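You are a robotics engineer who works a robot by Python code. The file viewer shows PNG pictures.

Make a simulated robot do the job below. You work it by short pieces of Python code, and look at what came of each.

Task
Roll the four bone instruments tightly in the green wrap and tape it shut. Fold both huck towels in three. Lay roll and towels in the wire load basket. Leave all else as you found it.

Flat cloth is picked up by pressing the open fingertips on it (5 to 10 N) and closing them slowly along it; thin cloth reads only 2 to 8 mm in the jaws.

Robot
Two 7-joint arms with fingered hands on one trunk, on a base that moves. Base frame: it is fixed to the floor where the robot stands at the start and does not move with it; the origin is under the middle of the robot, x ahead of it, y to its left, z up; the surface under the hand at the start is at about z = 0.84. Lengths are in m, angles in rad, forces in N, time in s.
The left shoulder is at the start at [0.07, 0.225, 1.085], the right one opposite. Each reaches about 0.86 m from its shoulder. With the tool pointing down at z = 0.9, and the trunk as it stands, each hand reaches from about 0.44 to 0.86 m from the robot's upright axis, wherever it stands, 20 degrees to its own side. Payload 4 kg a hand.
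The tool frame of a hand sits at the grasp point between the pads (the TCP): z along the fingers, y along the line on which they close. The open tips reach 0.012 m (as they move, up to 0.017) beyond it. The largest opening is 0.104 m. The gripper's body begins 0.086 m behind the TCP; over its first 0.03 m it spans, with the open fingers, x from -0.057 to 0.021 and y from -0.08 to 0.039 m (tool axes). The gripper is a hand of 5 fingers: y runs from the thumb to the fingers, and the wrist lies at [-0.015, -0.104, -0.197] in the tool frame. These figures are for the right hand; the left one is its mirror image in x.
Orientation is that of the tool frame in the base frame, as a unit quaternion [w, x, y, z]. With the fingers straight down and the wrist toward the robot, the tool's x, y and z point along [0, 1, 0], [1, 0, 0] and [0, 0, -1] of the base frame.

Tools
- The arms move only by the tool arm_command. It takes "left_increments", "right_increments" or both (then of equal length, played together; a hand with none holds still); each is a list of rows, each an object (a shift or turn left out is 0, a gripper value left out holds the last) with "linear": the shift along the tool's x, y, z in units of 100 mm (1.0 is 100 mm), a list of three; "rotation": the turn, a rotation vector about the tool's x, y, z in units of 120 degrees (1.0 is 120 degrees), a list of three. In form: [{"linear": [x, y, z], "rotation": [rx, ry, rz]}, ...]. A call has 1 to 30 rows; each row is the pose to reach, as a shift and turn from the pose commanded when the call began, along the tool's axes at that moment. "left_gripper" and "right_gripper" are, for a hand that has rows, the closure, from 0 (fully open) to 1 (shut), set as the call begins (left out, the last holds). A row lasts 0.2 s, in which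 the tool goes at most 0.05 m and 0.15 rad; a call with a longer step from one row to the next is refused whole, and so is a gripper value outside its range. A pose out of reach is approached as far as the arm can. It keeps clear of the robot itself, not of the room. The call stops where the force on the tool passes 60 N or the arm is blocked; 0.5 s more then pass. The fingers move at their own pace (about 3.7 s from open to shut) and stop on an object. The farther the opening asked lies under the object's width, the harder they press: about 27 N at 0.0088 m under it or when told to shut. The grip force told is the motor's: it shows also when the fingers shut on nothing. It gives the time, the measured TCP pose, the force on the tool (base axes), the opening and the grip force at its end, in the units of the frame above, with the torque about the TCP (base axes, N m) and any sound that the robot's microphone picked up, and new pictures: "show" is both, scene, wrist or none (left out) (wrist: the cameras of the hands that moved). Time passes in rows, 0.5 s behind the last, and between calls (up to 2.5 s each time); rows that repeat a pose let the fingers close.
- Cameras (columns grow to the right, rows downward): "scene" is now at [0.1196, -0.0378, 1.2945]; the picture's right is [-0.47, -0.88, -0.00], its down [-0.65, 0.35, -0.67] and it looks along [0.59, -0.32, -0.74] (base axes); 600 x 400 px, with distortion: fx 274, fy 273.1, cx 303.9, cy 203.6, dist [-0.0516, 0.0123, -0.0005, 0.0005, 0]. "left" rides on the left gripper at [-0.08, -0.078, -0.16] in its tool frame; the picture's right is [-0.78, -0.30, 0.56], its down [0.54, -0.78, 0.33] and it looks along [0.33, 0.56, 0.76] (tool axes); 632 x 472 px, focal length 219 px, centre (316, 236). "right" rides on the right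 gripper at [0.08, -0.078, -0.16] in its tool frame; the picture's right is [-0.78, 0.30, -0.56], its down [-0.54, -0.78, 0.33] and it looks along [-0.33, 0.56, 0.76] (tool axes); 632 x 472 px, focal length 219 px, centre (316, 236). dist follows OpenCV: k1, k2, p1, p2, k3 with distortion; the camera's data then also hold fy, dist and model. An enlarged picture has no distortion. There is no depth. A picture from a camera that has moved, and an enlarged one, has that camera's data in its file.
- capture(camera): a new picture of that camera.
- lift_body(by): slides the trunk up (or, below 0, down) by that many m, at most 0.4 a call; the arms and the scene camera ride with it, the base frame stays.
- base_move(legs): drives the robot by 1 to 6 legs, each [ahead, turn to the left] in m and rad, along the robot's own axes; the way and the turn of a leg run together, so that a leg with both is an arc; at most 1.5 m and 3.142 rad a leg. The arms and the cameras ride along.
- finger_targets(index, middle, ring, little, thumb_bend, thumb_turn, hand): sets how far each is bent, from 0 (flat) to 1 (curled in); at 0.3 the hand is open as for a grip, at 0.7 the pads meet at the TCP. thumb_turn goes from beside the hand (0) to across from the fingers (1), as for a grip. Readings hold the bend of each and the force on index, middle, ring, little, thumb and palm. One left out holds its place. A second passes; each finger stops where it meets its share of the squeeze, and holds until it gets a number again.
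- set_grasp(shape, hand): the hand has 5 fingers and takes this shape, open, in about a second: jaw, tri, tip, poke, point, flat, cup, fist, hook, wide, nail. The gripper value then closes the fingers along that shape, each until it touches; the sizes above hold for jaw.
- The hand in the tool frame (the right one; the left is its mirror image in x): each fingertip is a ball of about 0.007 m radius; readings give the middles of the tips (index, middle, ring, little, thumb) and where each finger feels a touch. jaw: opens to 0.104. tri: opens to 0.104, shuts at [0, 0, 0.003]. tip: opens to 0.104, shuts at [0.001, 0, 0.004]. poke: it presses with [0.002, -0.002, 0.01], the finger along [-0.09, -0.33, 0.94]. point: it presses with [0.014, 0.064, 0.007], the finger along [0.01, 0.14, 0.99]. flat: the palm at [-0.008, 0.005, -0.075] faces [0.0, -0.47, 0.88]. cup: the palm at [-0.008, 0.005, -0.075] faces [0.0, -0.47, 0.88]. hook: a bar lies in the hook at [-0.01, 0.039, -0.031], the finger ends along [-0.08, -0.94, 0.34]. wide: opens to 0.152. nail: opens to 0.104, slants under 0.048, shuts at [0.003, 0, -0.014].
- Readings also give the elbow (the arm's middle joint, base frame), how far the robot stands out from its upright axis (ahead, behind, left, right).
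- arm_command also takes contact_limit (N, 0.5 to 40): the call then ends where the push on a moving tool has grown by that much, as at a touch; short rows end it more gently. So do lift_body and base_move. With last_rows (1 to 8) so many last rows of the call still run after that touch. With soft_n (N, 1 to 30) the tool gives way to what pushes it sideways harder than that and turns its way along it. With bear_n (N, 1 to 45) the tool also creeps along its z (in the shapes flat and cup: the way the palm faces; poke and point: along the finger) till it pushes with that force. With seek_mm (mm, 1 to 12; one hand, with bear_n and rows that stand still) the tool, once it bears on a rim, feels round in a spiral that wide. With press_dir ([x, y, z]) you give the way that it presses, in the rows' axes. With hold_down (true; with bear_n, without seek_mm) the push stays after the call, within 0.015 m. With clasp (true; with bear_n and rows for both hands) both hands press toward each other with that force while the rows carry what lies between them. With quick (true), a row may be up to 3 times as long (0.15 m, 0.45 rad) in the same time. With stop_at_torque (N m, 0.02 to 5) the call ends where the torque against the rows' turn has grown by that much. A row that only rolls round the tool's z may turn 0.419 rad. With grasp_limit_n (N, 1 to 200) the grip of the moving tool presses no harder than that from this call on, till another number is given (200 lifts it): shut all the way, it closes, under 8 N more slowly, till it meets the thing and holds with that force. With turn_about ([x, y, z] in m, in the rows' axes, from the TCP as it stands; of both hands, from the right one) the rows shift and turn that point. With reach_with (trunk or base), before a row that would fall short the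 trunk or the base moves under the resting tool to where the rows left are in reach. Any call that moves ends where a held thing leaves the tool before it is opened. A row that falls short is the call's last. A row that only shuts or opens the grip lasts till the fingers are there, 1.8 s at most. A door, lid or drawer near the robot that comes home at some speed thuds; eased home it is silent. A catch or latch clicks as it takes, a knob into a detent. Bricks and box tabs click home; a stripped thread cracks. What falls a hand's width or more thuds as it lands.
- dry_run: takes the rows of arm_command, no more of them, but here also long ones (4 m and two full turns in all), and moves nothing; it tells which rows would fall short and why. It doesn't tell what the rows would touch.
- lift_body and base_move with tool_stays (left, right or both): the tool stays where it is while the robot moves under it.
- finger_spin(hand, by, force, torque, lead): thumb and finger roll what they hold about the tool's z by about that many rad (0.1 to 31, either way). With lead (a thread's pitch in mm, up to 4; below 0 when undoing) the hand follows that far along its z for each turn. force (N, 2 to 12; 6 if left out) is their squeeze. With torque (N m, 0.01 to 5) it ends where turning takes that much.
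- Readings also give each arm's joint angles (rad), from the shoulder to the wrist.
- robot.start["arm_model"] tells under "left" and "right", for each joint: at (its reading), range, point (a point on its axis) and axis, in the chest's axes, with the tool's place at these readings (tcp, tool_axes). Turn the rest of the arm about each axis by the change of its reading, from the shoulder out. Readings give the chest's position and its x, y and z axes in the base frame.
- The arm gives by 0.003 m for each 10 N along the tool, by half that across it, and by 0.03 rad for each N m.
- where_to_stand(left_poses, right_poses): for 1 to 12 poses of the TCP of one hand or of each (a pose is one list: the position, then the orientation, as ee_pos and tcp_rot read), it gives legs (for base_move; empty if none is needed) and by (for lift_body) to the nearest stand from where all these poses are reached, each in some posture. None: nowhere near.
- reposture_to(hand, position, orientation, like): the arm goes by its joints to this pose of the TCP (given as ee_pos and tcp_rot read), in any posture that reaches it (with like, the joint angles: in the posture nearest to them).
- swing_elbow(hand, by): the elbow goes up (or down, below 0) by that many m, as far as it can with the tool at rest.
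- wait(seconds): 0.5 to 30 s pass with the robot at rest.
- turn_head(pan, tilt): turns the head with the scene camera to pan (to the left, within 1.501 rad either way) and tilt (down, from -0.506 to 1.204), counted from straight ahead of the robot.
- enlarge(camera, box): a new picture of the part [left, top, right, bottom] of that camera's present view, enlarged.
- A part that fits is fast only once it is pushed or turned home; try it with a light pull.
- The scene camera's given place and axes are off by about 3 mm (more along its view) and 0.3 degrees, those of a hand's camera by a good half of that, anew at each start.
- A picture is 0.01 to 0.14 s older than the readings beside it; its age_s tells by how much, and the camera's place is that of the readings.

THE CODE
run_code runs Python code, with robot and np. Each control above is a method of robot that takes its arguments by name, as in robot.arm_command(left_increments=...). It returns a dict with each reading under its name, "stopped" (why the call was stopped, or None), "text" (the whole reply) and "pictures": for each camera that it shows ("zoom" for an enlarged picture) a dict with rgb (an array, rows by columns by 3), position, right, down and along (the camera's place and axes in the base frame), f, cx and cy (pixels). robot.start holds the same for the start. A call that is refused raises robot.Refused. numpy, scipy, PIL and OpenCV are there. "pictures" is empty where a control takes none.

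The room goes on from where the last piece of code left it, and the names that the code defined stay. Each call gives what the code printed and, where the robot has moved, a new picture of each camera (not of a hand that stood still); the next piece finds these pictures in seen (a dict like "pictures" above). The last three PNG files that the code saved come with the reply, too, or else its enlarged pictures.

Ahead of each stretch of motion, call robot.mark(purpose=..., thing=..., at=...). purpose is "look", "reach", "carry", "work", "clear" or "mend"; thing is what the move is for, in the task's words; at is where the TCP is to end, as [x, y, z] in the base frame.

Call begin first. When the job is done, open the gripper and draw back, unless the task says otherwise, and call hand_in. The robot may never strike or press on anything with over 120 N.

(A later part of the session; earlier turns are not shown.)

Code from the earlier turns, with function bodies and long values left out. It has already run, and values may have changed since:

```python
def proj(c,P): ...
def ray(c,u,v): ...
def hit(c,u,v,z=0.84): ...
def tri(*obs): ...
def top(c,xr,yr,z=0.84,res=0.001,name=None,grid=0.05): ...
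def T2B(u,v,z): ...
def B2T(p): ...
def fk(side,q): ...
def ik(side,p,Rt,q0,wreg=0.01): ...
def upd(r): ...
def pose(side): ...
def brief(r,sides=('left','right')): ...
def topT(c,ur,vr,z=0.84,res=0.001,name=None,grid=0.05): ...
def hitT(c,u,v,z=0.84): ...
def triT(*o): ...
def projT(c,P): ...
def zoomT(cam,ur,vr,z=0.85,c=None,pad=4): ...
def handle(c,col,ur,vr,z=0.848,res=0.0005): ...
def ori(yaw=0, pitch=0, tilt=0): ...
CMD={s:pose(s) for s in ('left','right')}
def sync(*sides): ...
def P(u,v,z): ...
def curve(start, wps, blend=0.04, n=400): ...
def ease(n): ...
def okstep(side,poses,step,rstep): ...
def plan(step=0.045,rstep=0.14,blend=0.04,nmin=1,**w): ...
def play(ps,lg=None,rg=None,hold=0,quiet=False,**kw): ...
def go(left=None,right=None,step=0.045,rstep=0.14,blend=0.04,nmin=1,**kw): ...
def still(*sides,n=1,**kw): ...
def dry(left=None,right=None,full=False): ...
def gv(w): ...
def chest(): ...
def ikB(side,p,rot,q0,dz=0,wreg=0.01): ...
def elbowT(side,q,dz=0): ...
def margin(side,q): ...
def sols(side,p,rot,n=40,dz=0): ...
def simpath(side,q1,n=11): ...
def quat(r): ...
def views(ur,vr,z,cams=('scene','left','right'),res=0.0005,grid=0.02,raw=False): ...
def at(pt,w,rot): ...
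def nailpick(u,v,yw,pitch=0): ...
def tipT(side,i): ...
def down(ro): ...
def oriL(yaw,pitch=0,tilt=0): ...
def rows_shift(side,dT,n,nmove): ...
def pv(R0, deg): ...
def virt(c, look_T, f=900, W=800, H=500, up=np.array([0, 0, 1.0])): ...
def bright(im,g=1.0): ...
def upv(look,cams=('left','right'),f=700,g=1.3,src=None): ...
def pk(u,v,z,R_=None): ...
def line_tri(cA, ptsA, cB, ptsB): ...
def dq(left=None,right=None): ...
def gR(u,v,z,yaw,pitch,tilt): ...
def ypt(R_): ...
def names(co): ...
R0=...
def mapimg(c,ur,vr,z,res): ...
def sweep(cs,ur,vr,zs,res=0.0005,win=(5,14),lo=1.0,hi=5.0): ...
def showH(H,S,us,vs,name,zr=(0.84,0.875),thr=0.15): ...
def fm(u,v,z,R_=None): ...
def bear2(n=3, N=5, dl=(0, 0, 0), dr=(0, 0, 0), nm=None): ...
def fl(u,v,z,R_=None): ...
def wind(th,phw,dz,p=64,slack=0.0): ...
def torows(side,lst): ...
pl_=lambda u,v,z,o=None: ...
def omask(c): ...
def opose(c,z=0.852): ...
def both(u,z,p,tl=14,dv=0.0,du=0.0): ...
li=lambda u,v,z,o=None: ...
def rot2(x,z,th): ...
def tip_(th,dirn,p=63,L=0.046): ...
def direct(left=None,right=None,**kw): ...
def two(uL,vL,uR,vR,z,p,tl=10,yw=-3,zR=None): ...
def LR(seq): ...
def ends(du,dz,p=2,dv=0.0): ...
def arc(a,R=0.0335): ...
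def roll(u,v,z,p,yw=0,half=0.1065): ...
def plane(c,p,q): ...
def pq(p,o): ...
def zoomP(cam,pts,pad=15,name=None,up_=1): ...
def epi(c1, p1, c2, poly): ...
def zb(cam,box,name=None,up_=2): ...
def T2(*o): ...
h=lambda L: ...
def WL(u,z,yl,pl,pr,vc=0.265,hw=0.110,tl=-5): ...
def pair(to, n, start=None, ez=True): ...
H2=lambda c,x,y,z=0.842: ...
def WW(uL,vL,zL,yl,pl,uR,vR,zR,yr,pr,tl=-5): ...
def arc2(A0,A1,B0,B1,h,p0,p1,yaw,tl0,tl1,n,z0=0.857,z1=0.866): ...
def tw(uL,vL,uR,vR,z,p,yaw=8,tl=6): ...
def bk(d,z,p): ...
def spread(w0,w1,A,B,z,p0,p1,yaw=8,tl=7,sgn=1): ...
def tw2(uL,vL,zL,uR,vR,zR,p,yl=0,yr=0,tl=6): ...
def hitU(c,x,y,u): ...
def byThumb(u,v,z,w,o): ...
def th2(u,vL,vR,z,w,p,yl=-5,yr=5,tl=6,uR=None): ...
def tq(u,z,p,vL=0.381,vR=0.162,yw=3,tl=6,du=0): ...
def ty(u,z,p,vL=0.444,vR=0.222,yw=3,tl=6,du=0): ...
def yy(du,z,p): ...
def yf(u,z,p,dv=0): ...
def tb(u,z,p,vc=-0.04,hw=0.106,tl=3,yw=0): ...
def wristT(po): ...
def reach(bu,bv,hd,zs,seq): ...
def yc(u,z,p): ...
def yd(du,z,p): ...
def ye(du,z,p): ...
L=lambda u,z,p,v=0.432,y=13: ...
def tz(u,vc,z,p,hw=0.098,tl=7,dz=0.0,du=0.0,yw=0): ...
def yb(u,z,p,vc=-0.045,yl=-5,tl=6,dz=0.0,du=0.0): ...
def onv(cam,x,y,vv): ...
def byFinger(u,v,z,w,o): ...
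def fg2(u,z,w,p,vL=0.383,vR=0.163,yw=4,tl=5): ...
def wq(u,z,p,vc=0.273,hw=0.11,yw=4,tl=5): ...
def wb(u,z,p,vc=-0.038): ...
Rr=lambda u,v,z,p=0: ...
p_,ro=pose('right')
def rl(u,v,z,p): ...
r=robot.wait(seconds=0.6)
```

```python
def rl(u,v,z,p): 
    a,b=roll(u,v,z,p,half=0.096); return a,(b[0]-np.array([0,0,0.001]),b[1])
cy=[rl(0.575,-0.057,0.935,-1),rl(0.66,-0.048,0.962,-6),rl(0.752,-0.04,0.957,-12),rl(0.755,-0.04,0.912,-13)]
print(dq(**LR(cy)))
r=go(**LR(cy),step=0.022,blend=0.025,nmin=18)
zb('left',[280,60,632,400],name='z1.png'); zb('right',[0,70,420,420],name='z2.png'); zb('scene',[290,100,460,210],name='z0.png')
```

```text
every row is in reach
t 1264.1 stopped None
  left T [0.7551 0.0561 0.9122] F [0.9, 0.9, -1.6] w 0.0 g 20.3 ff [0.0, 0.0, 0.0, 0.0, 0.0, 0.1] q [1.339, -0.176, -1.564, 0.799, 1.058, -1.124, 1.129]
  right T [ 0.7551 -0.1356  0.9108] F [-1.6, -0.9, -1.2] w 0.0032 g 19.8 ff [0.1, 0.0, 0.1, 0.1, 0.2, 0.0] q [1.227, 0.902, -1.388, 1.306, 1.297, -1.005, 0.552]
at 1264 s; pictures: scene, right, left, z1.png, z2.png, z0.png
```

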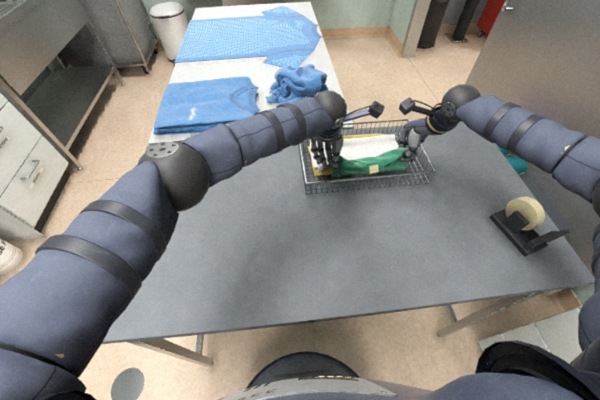

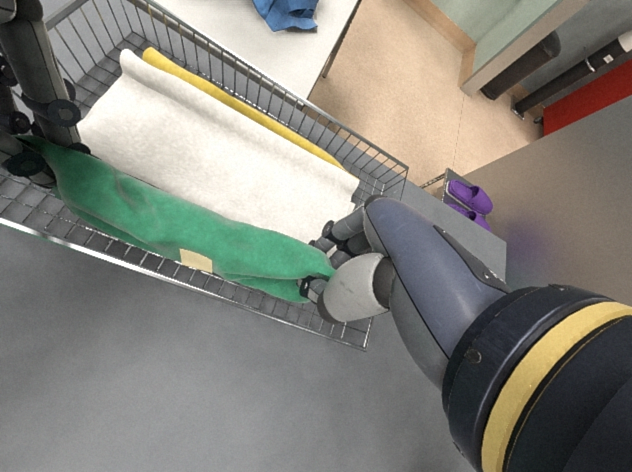

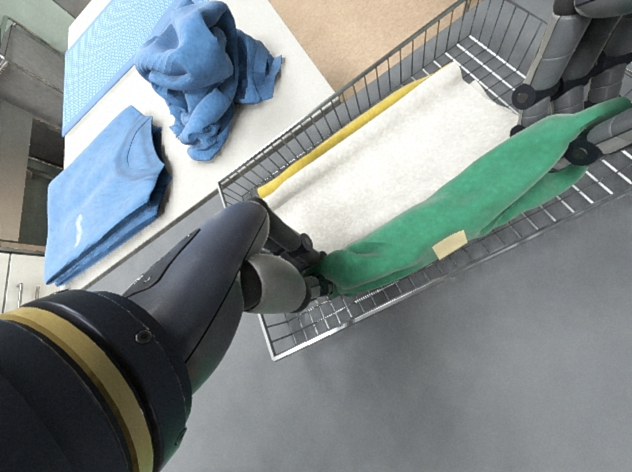

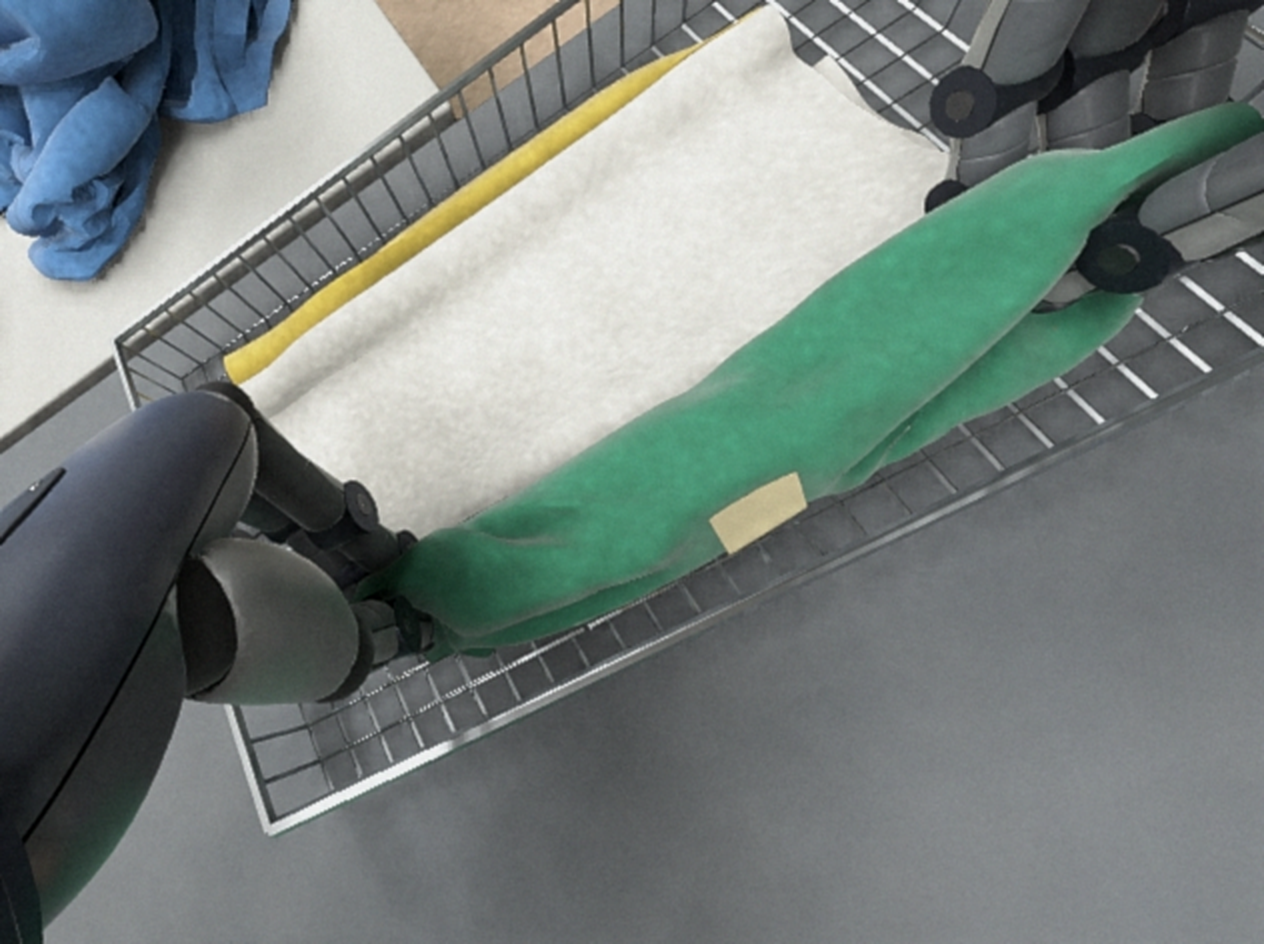

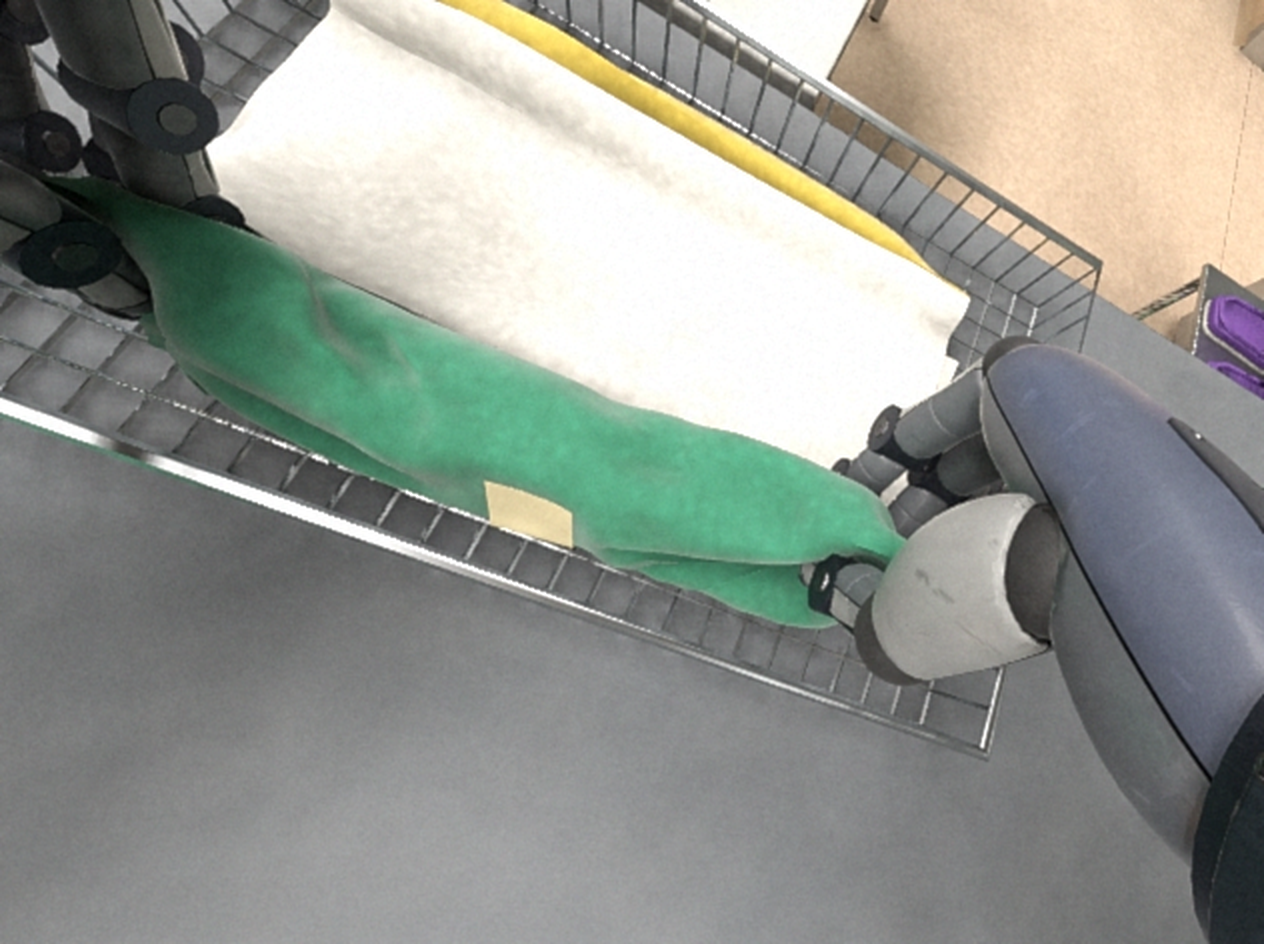

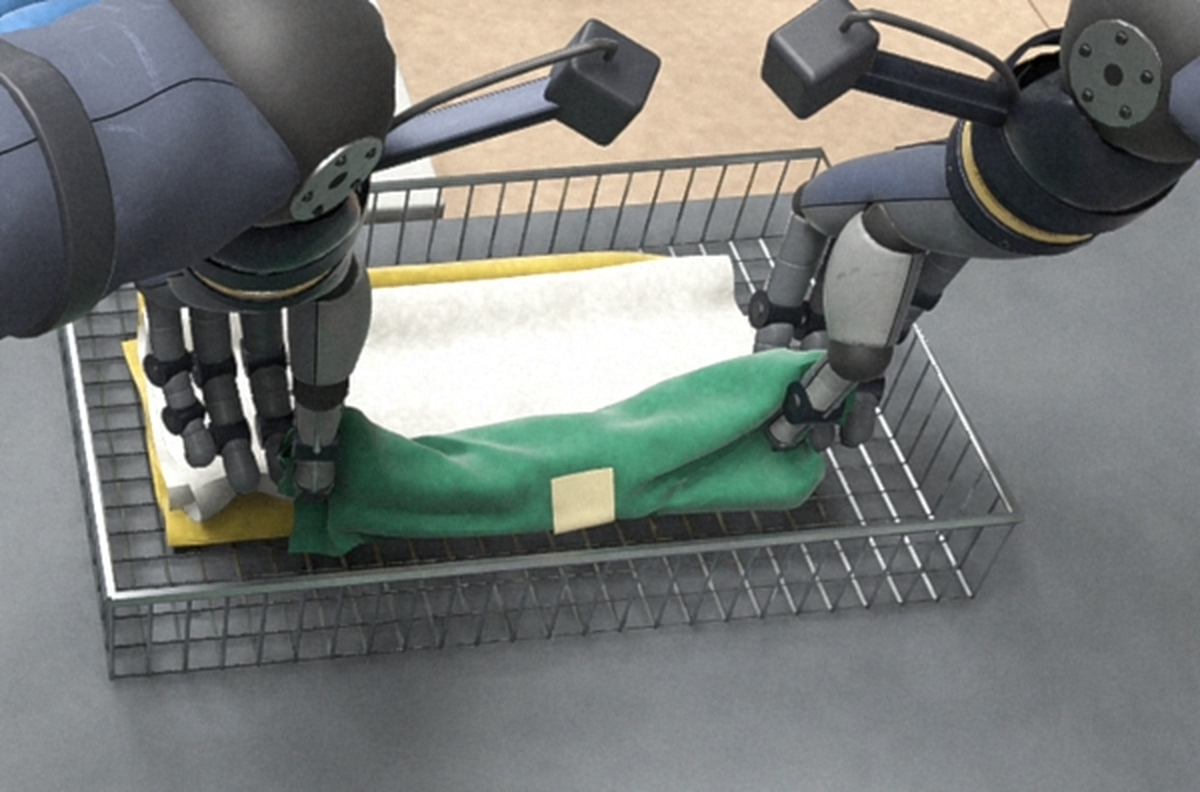

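```python
dn=[rl(0.751,-0.04,0.885,-14),rl(0.751,-0.04,0.866,-14)]
print(dq(**LR(dn)))
r=go(**LR(dn),nmin=8,blend=0.005,contact_limit=7)
zb('left',[280,60,632,400],name='z1.png'); zb('right',[0,70,420,420],name='z2.png'); zb('scene',[290,100,460,210],name='z0.png')
```

```text
every row is in reach
t 1266.8 stopped stopped in row 8 (right hand): the force on the tool changed by as much as was asked; the commanded pose now lies on the row's line, as far along as the tool got
  left T [0.7509 0.0562 0.8723] F [-2.6, -0.3, 0.9] w 0.0 g 20.1 ff [0.0, 0.0, 0.0, 0.1, 0.0, 0.1] q [1.265, -0.206, -1.566, 0.716, 1.035, -1.063, 1.094]
  right T [ 0.751  -0.1364  0.8723] F [-0.8, 0.9, -1.9] w 0.0024 g 20.6 ff [0.0, 0.0, 0.0, 0.0, 0.1, 0.1] q [1.159, 0.876, -1.388, 1.258, 1.281, -0.942, 0.538]
at 1269 s; pictures: scene, right, left, z1.png, z2.png, z0.png
```

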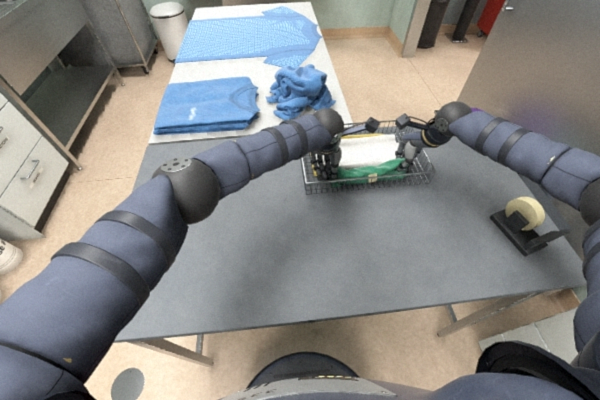

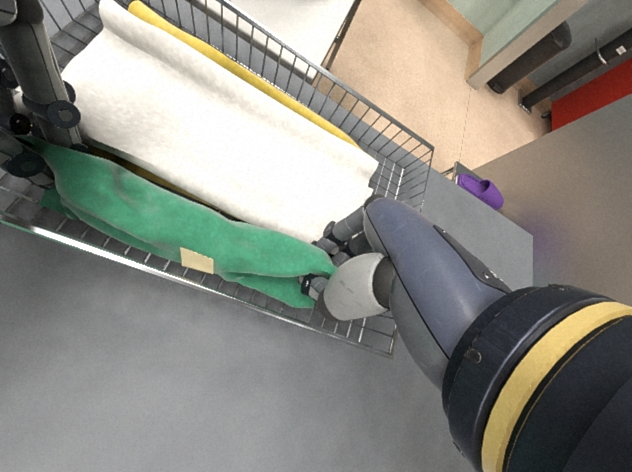

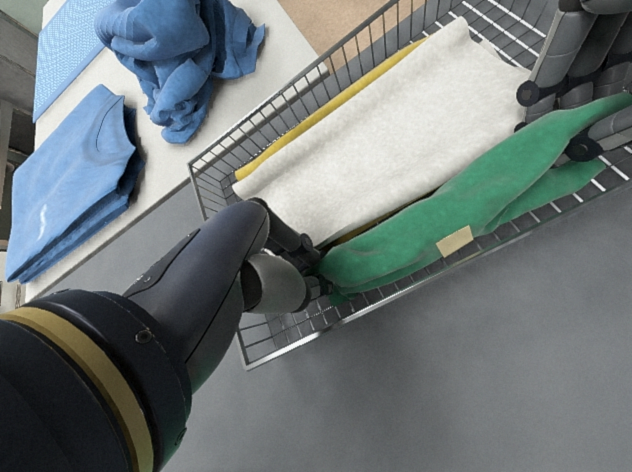

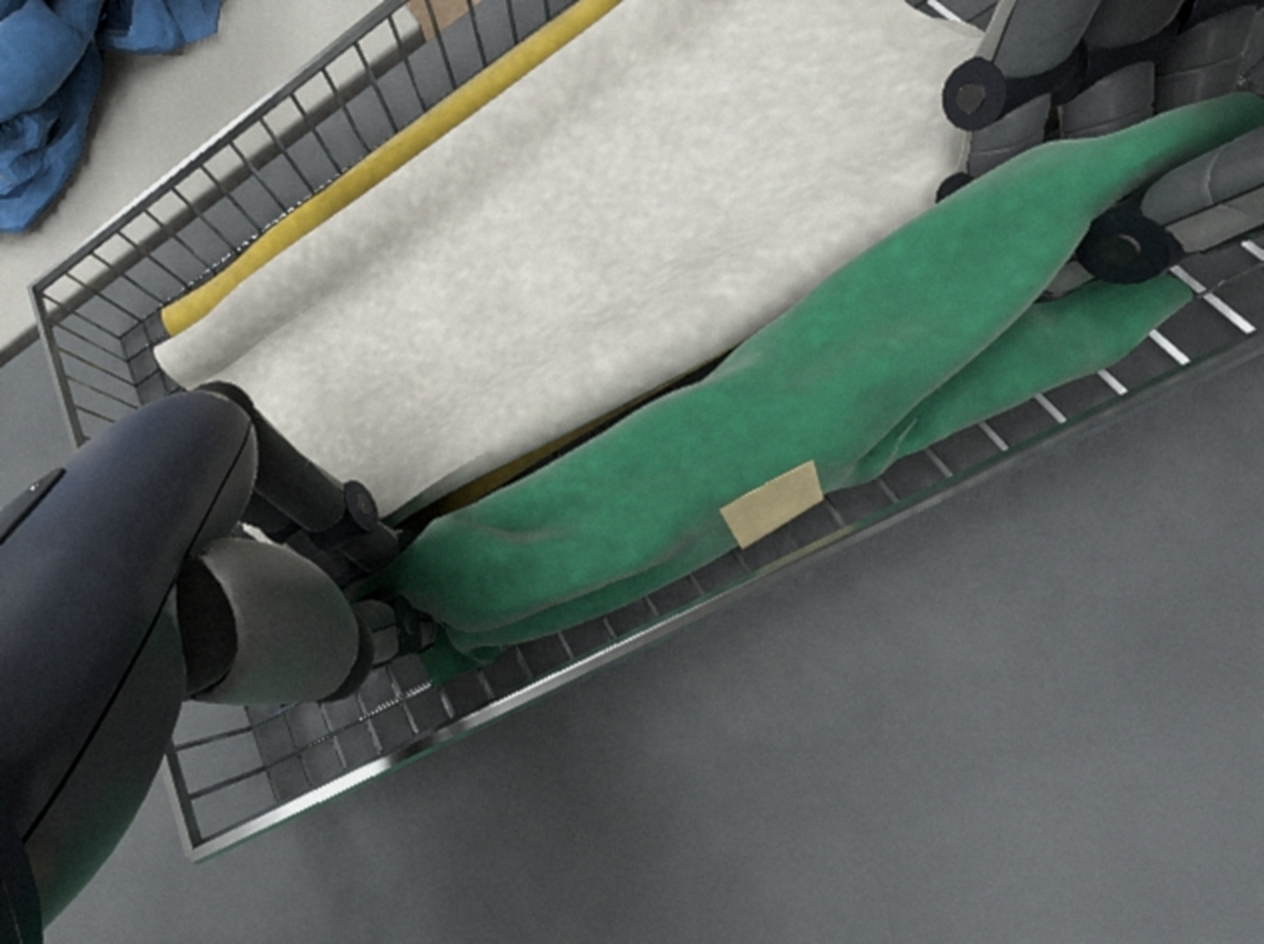

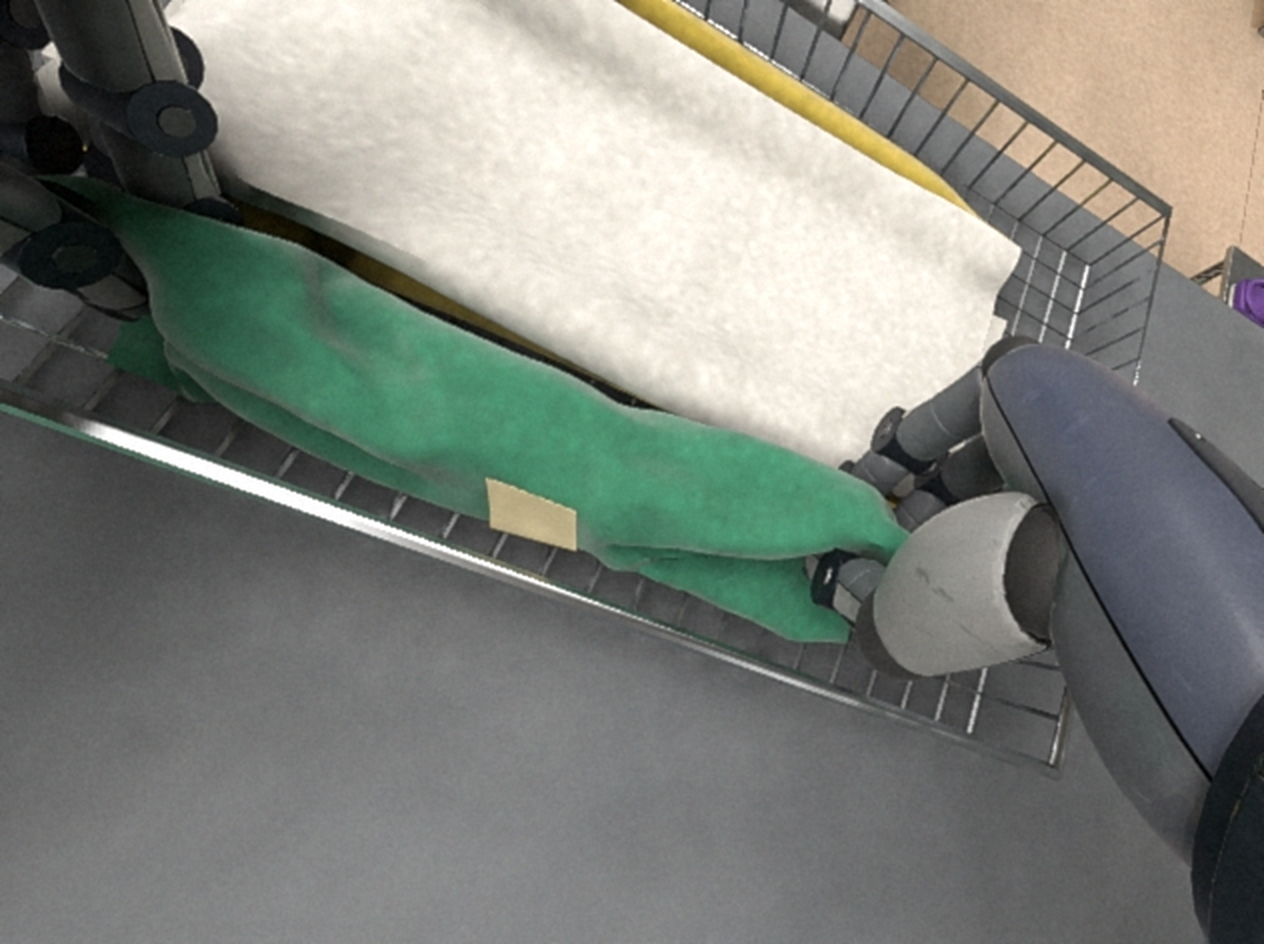

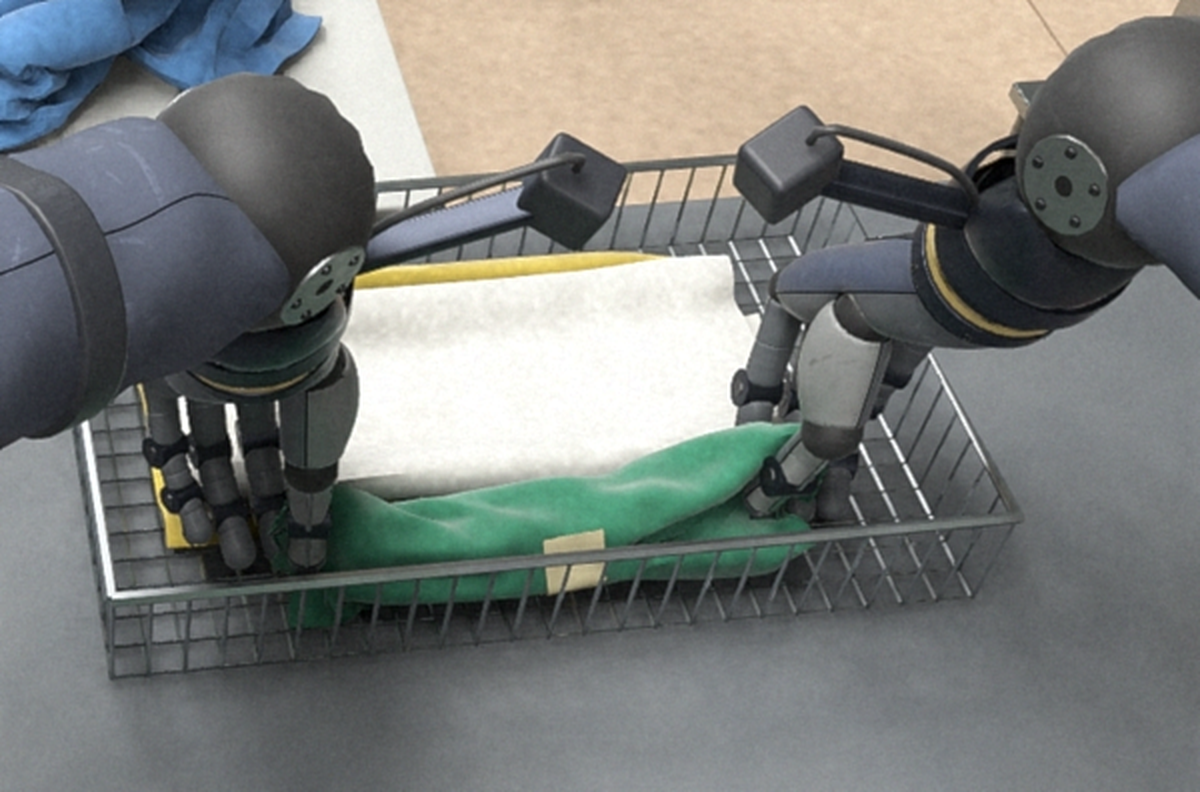

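```python
robot.mark(purpose='clear',thing='taped green roll',at=list(rl(0.745,-0.04,0.94,-6)[0][0]))
a,b=rl(0.754,-0.04,0.868,-14); b2=rl(0.754,-0.04,0.873,-14)[1]
r=go(left=[a],right=[b2],lg=gv(0.026),rg=gv(0.026),nmin=6)
out=[rl(0.754,-0.04,0.895,-14),rl(0.748,-0.04,0.945,-8)]
r=go(**LR(out),nmin=7,blend=0.01)
zb('left',[280,60,632,400],name='z1.png'); zb('right',[0,70,420,420],name='z2.png'); zb('scene',[290,100,460,210],name='z0.png')
```

```text
t 1270.8 stopped None
  left T [0.754  0.0549 0.8682] F [-2.5, -1.0, 0.5] w 0.0272 g 0.0 ff [0.0, 0.1, 0.0, 0.1, 0.0, 0.1] q [1.26, -0.234, -1.564, 0.66, 1.037, -1.052, 1.068]
  right T [ 0.7536 -0.1358  0.8725] F [-1.9, 1.3, -2.2] w 0.0264 g 0.2 ff [0.1, 0.0, 0.0, 0.1, 0.0, 0.1] q [1.164, 0.864, -1.386, 1.236, 1.292, -0.953, 0.52]
t 1272.7 stopped None
  left T [0.7483 0.0568 0.9448] F [-1.2, -0.4, 0.2] w 0.0272 g 0.0 ff [0.0, 0.1, 0.0, 0.0, 0.1, 0.1] q [1.377, -0.103, -1.564, 1.004, 0.967, -1.173, 1.269]
  right T [ 0.7481 -0.1353  0.9432] F [-1.5, -1.2, -1.7] w 0.0264 g 0.1 ff [0.0, 0.0, 0.0, 0.0, 0.0, 0.0] q [1.223, 0.984, -1.339, 1.461, 1.213, -0.997, 0.628]
at 1273 s; pictures: scene, right, left, z1.png, z2.png, z0.png
```

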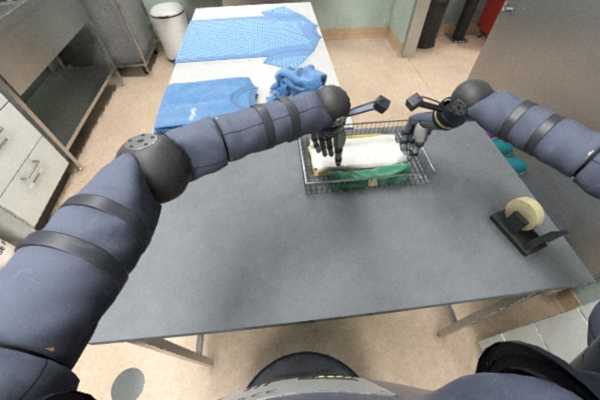

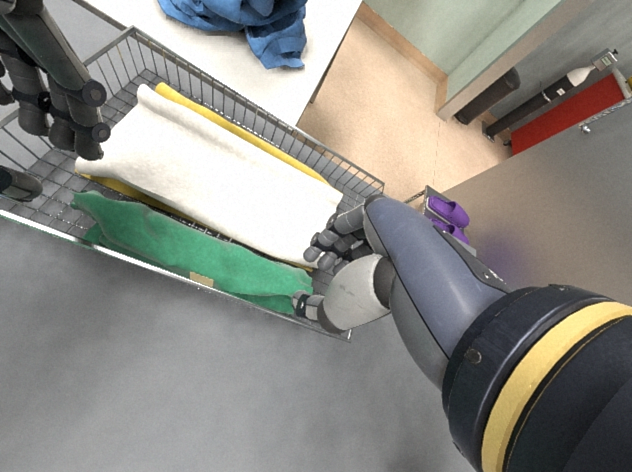

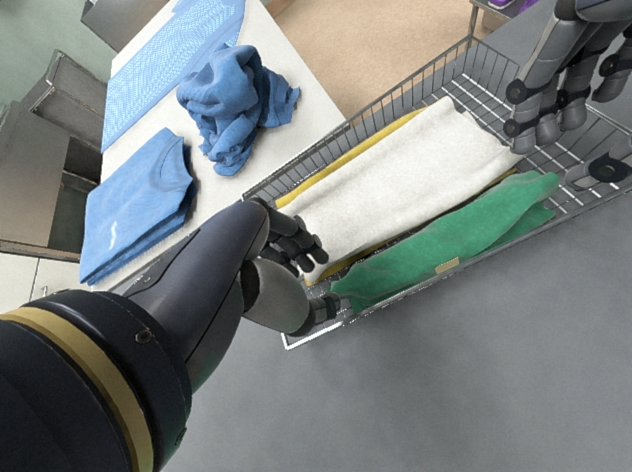

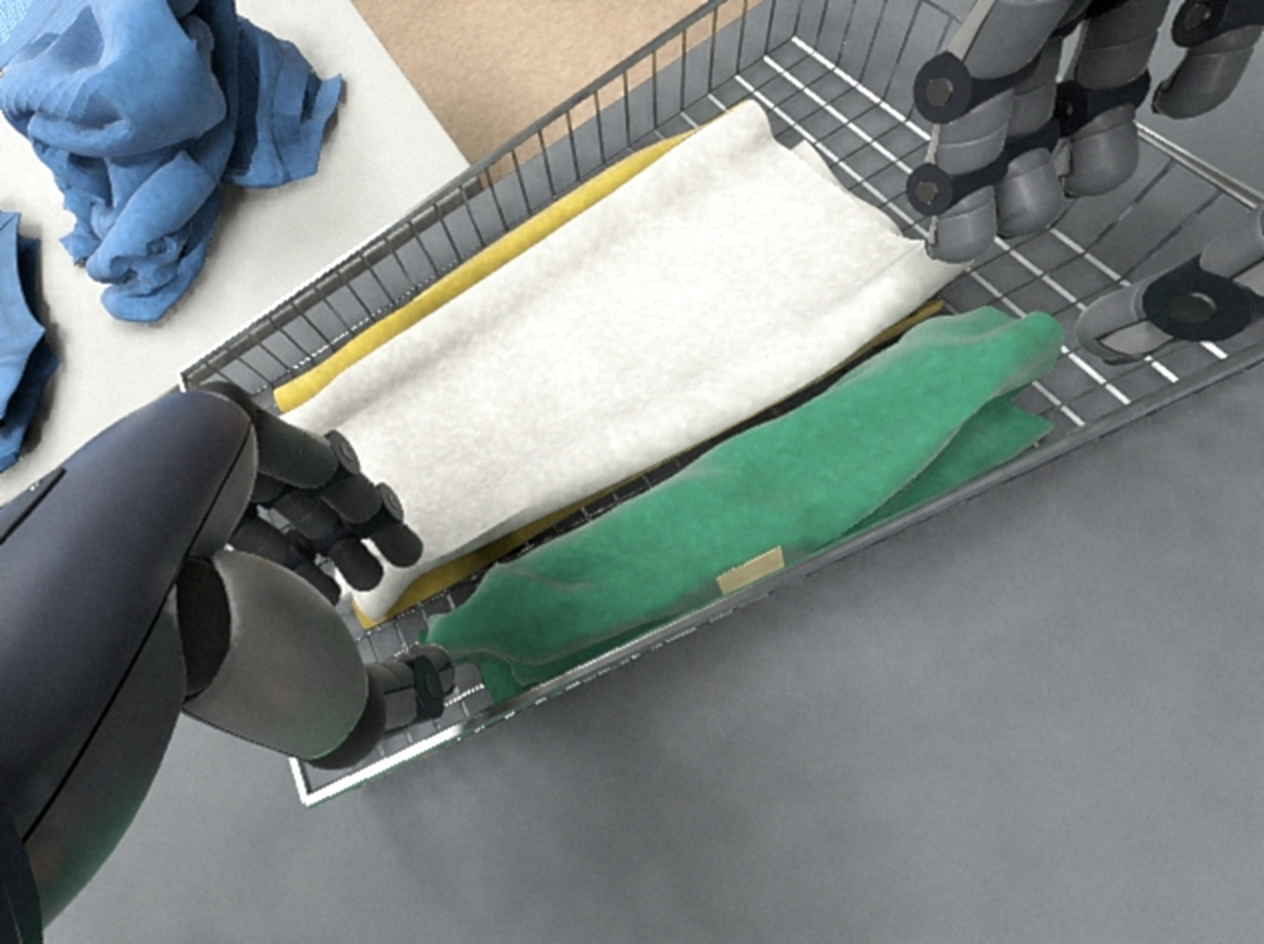

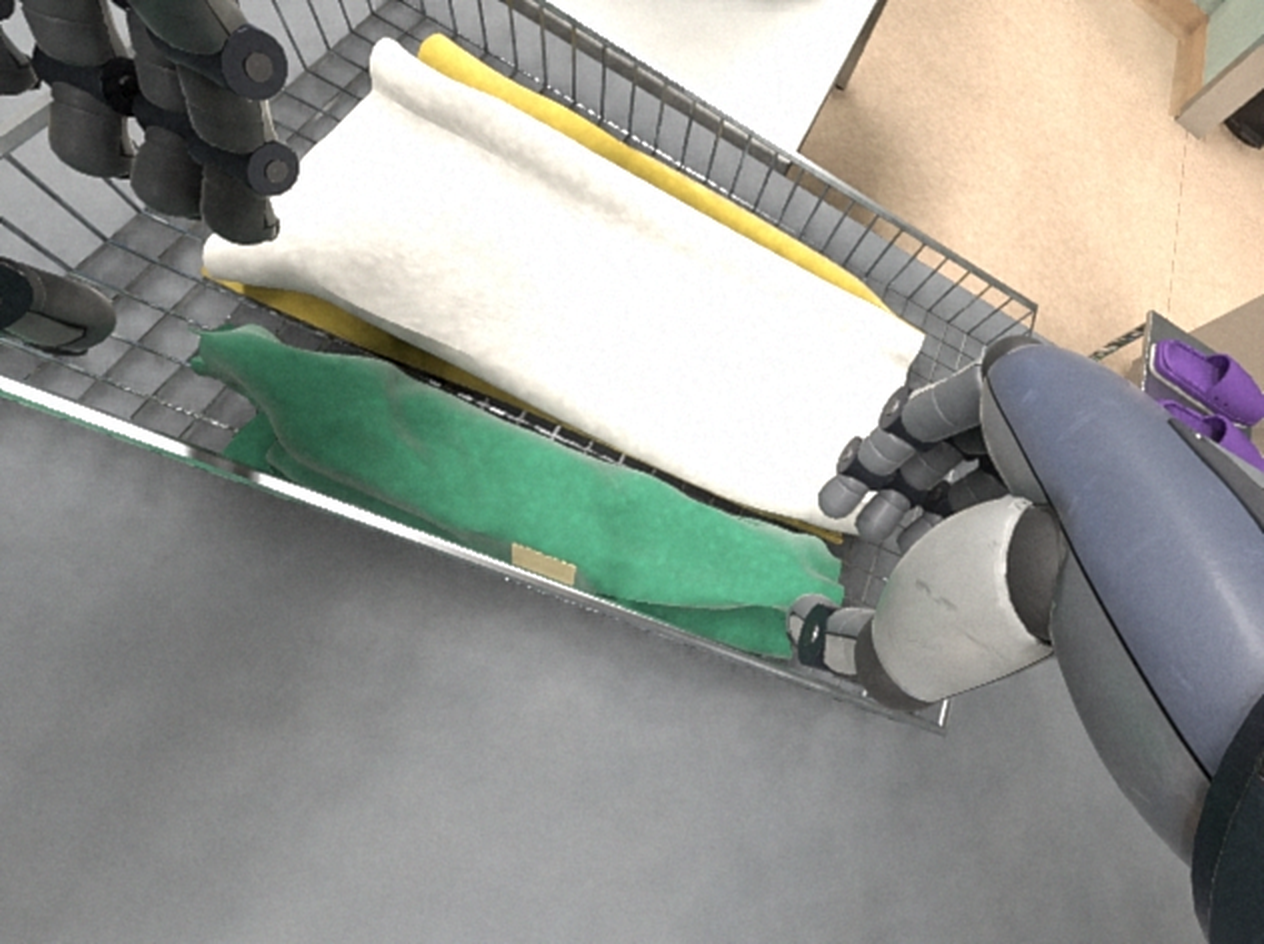

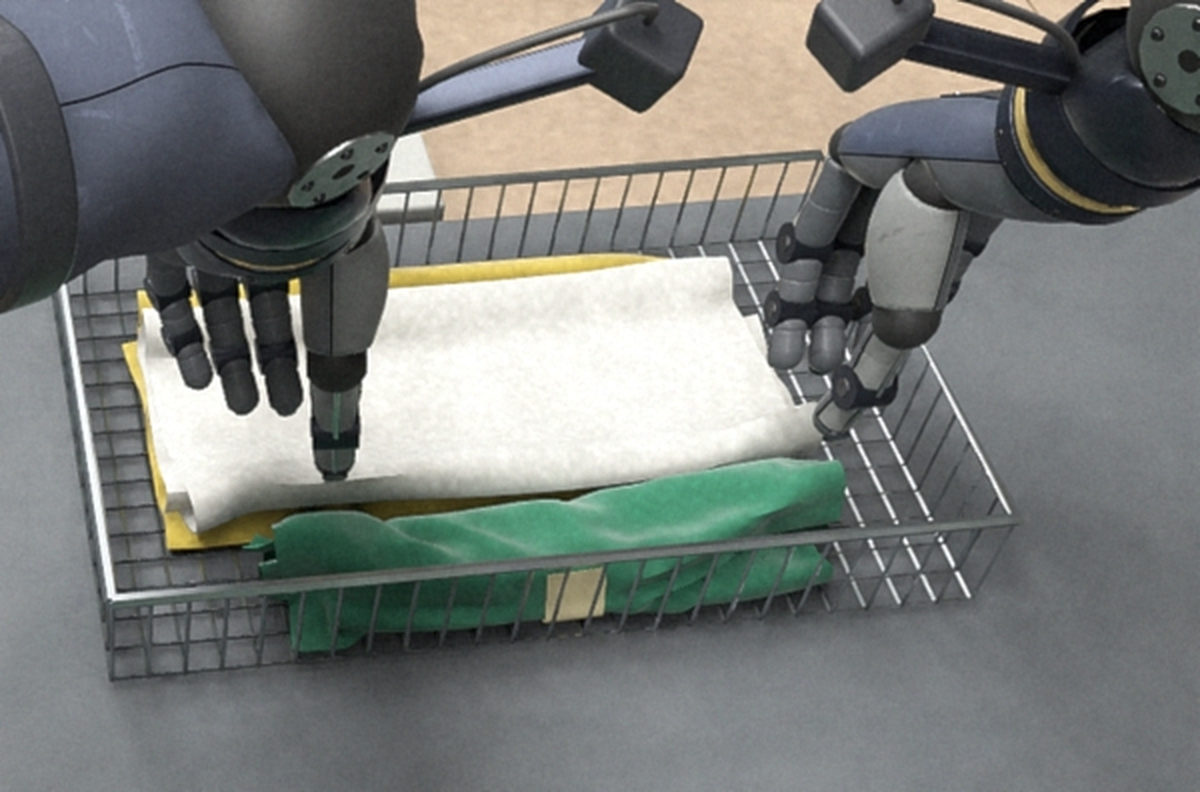

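```python
seq=[((P(0.73,0.08,0.99),ori(0,-4,6)),(P(0.73,-0.135,0.99),ori(0,-4,-6))),
     ((P(0.56,0.33,1.04),ori(0,8,0)),(P(0.56,-0.10,1.04),ori(0,8,0)))]
print(dq(**LR(seq)))
print({k:(np.round(B2T(v[0]),3) if isinstance(v,(tuple,list)) else v) for k,v in CMD.items()})
for k,v in CMD.items():
    try:
        print(k, np.round((v[1]*R0.inv()).as_rotvec(degrees=True),1))
    except Exception as e: print(e)
```

```text
every row is in reach
{'left': array([0.748, 0.056, 0.945]), 'right': array([ 0.748, -0.136,  0.944])}
left [-5.5  9.9 -0.4]
right [10.   5.3 -4.5]
at 1273 s; pictures: scene
```

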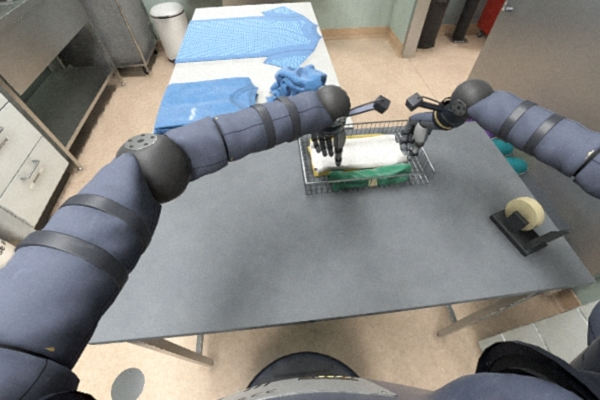

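```python
robot.mark(purpose='clear',thing='wire load basket with roll and towels',at=list(map(float,P(0.56,-0.10,1.04))))
r=go(**LR(seq),lg=0,rg=0)
print(r['stopped'] if isinstance(r,dict) else r)
```

```text
t 1275.3 stopped None
  left T [0.5603 0.3293 1.0407] F [-0.9, 0.1, -1.0] w 0.1016 g 0.0 ff [0.1, 0.1, 0.0, 0.0, 0.0, 0.0] q [1.55, 0.827, -1.632, 2.489, 0.724, -1.62, 1.667]
  right T [ 0.5599 -0.0994  1.0396] F [-1.5, 0.3, -0.7] w 0.0976 g 0.1 ff [0.1, 0.0, 0.0, 0.0, 0.1, 0.0] q [1.218, 1.522, -1.302, 2.473, 0.796, -1.112, 1.129]
None
at 1275 s; pictures: scene, right, left
```

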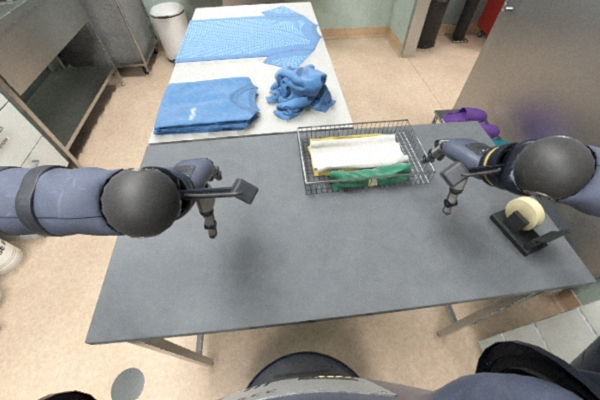

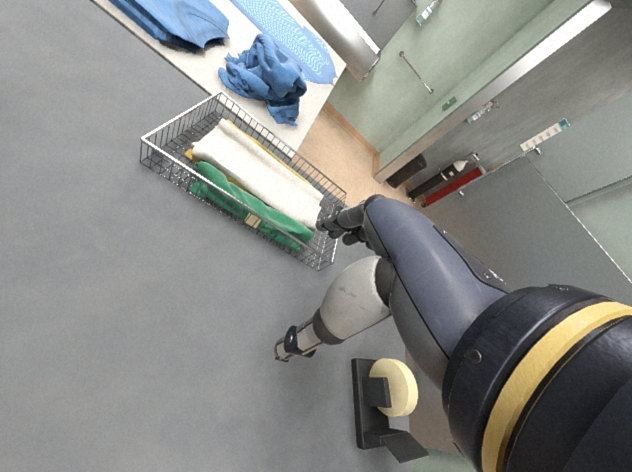

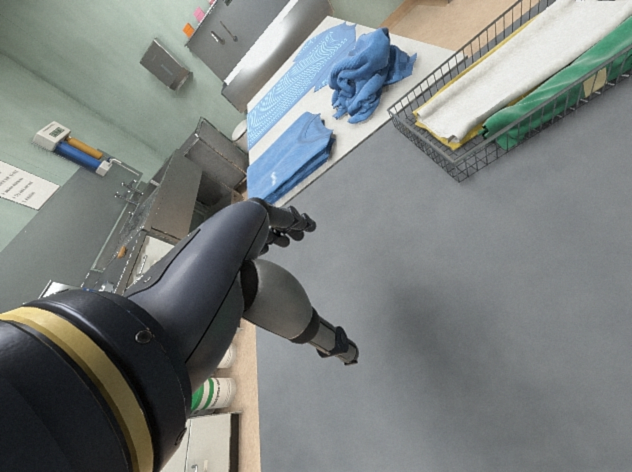

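```python
zb('scene',[290,110,446,204],name='fin_scene.png')
zb('right',[170,130,340,270],name='fin_right.png')
zb('left',[400,0,632,190],name='fin_left.png')
```

```text
at 1279 s; pictures: fin_scene.png, fin_right.png, fin_left.png
```

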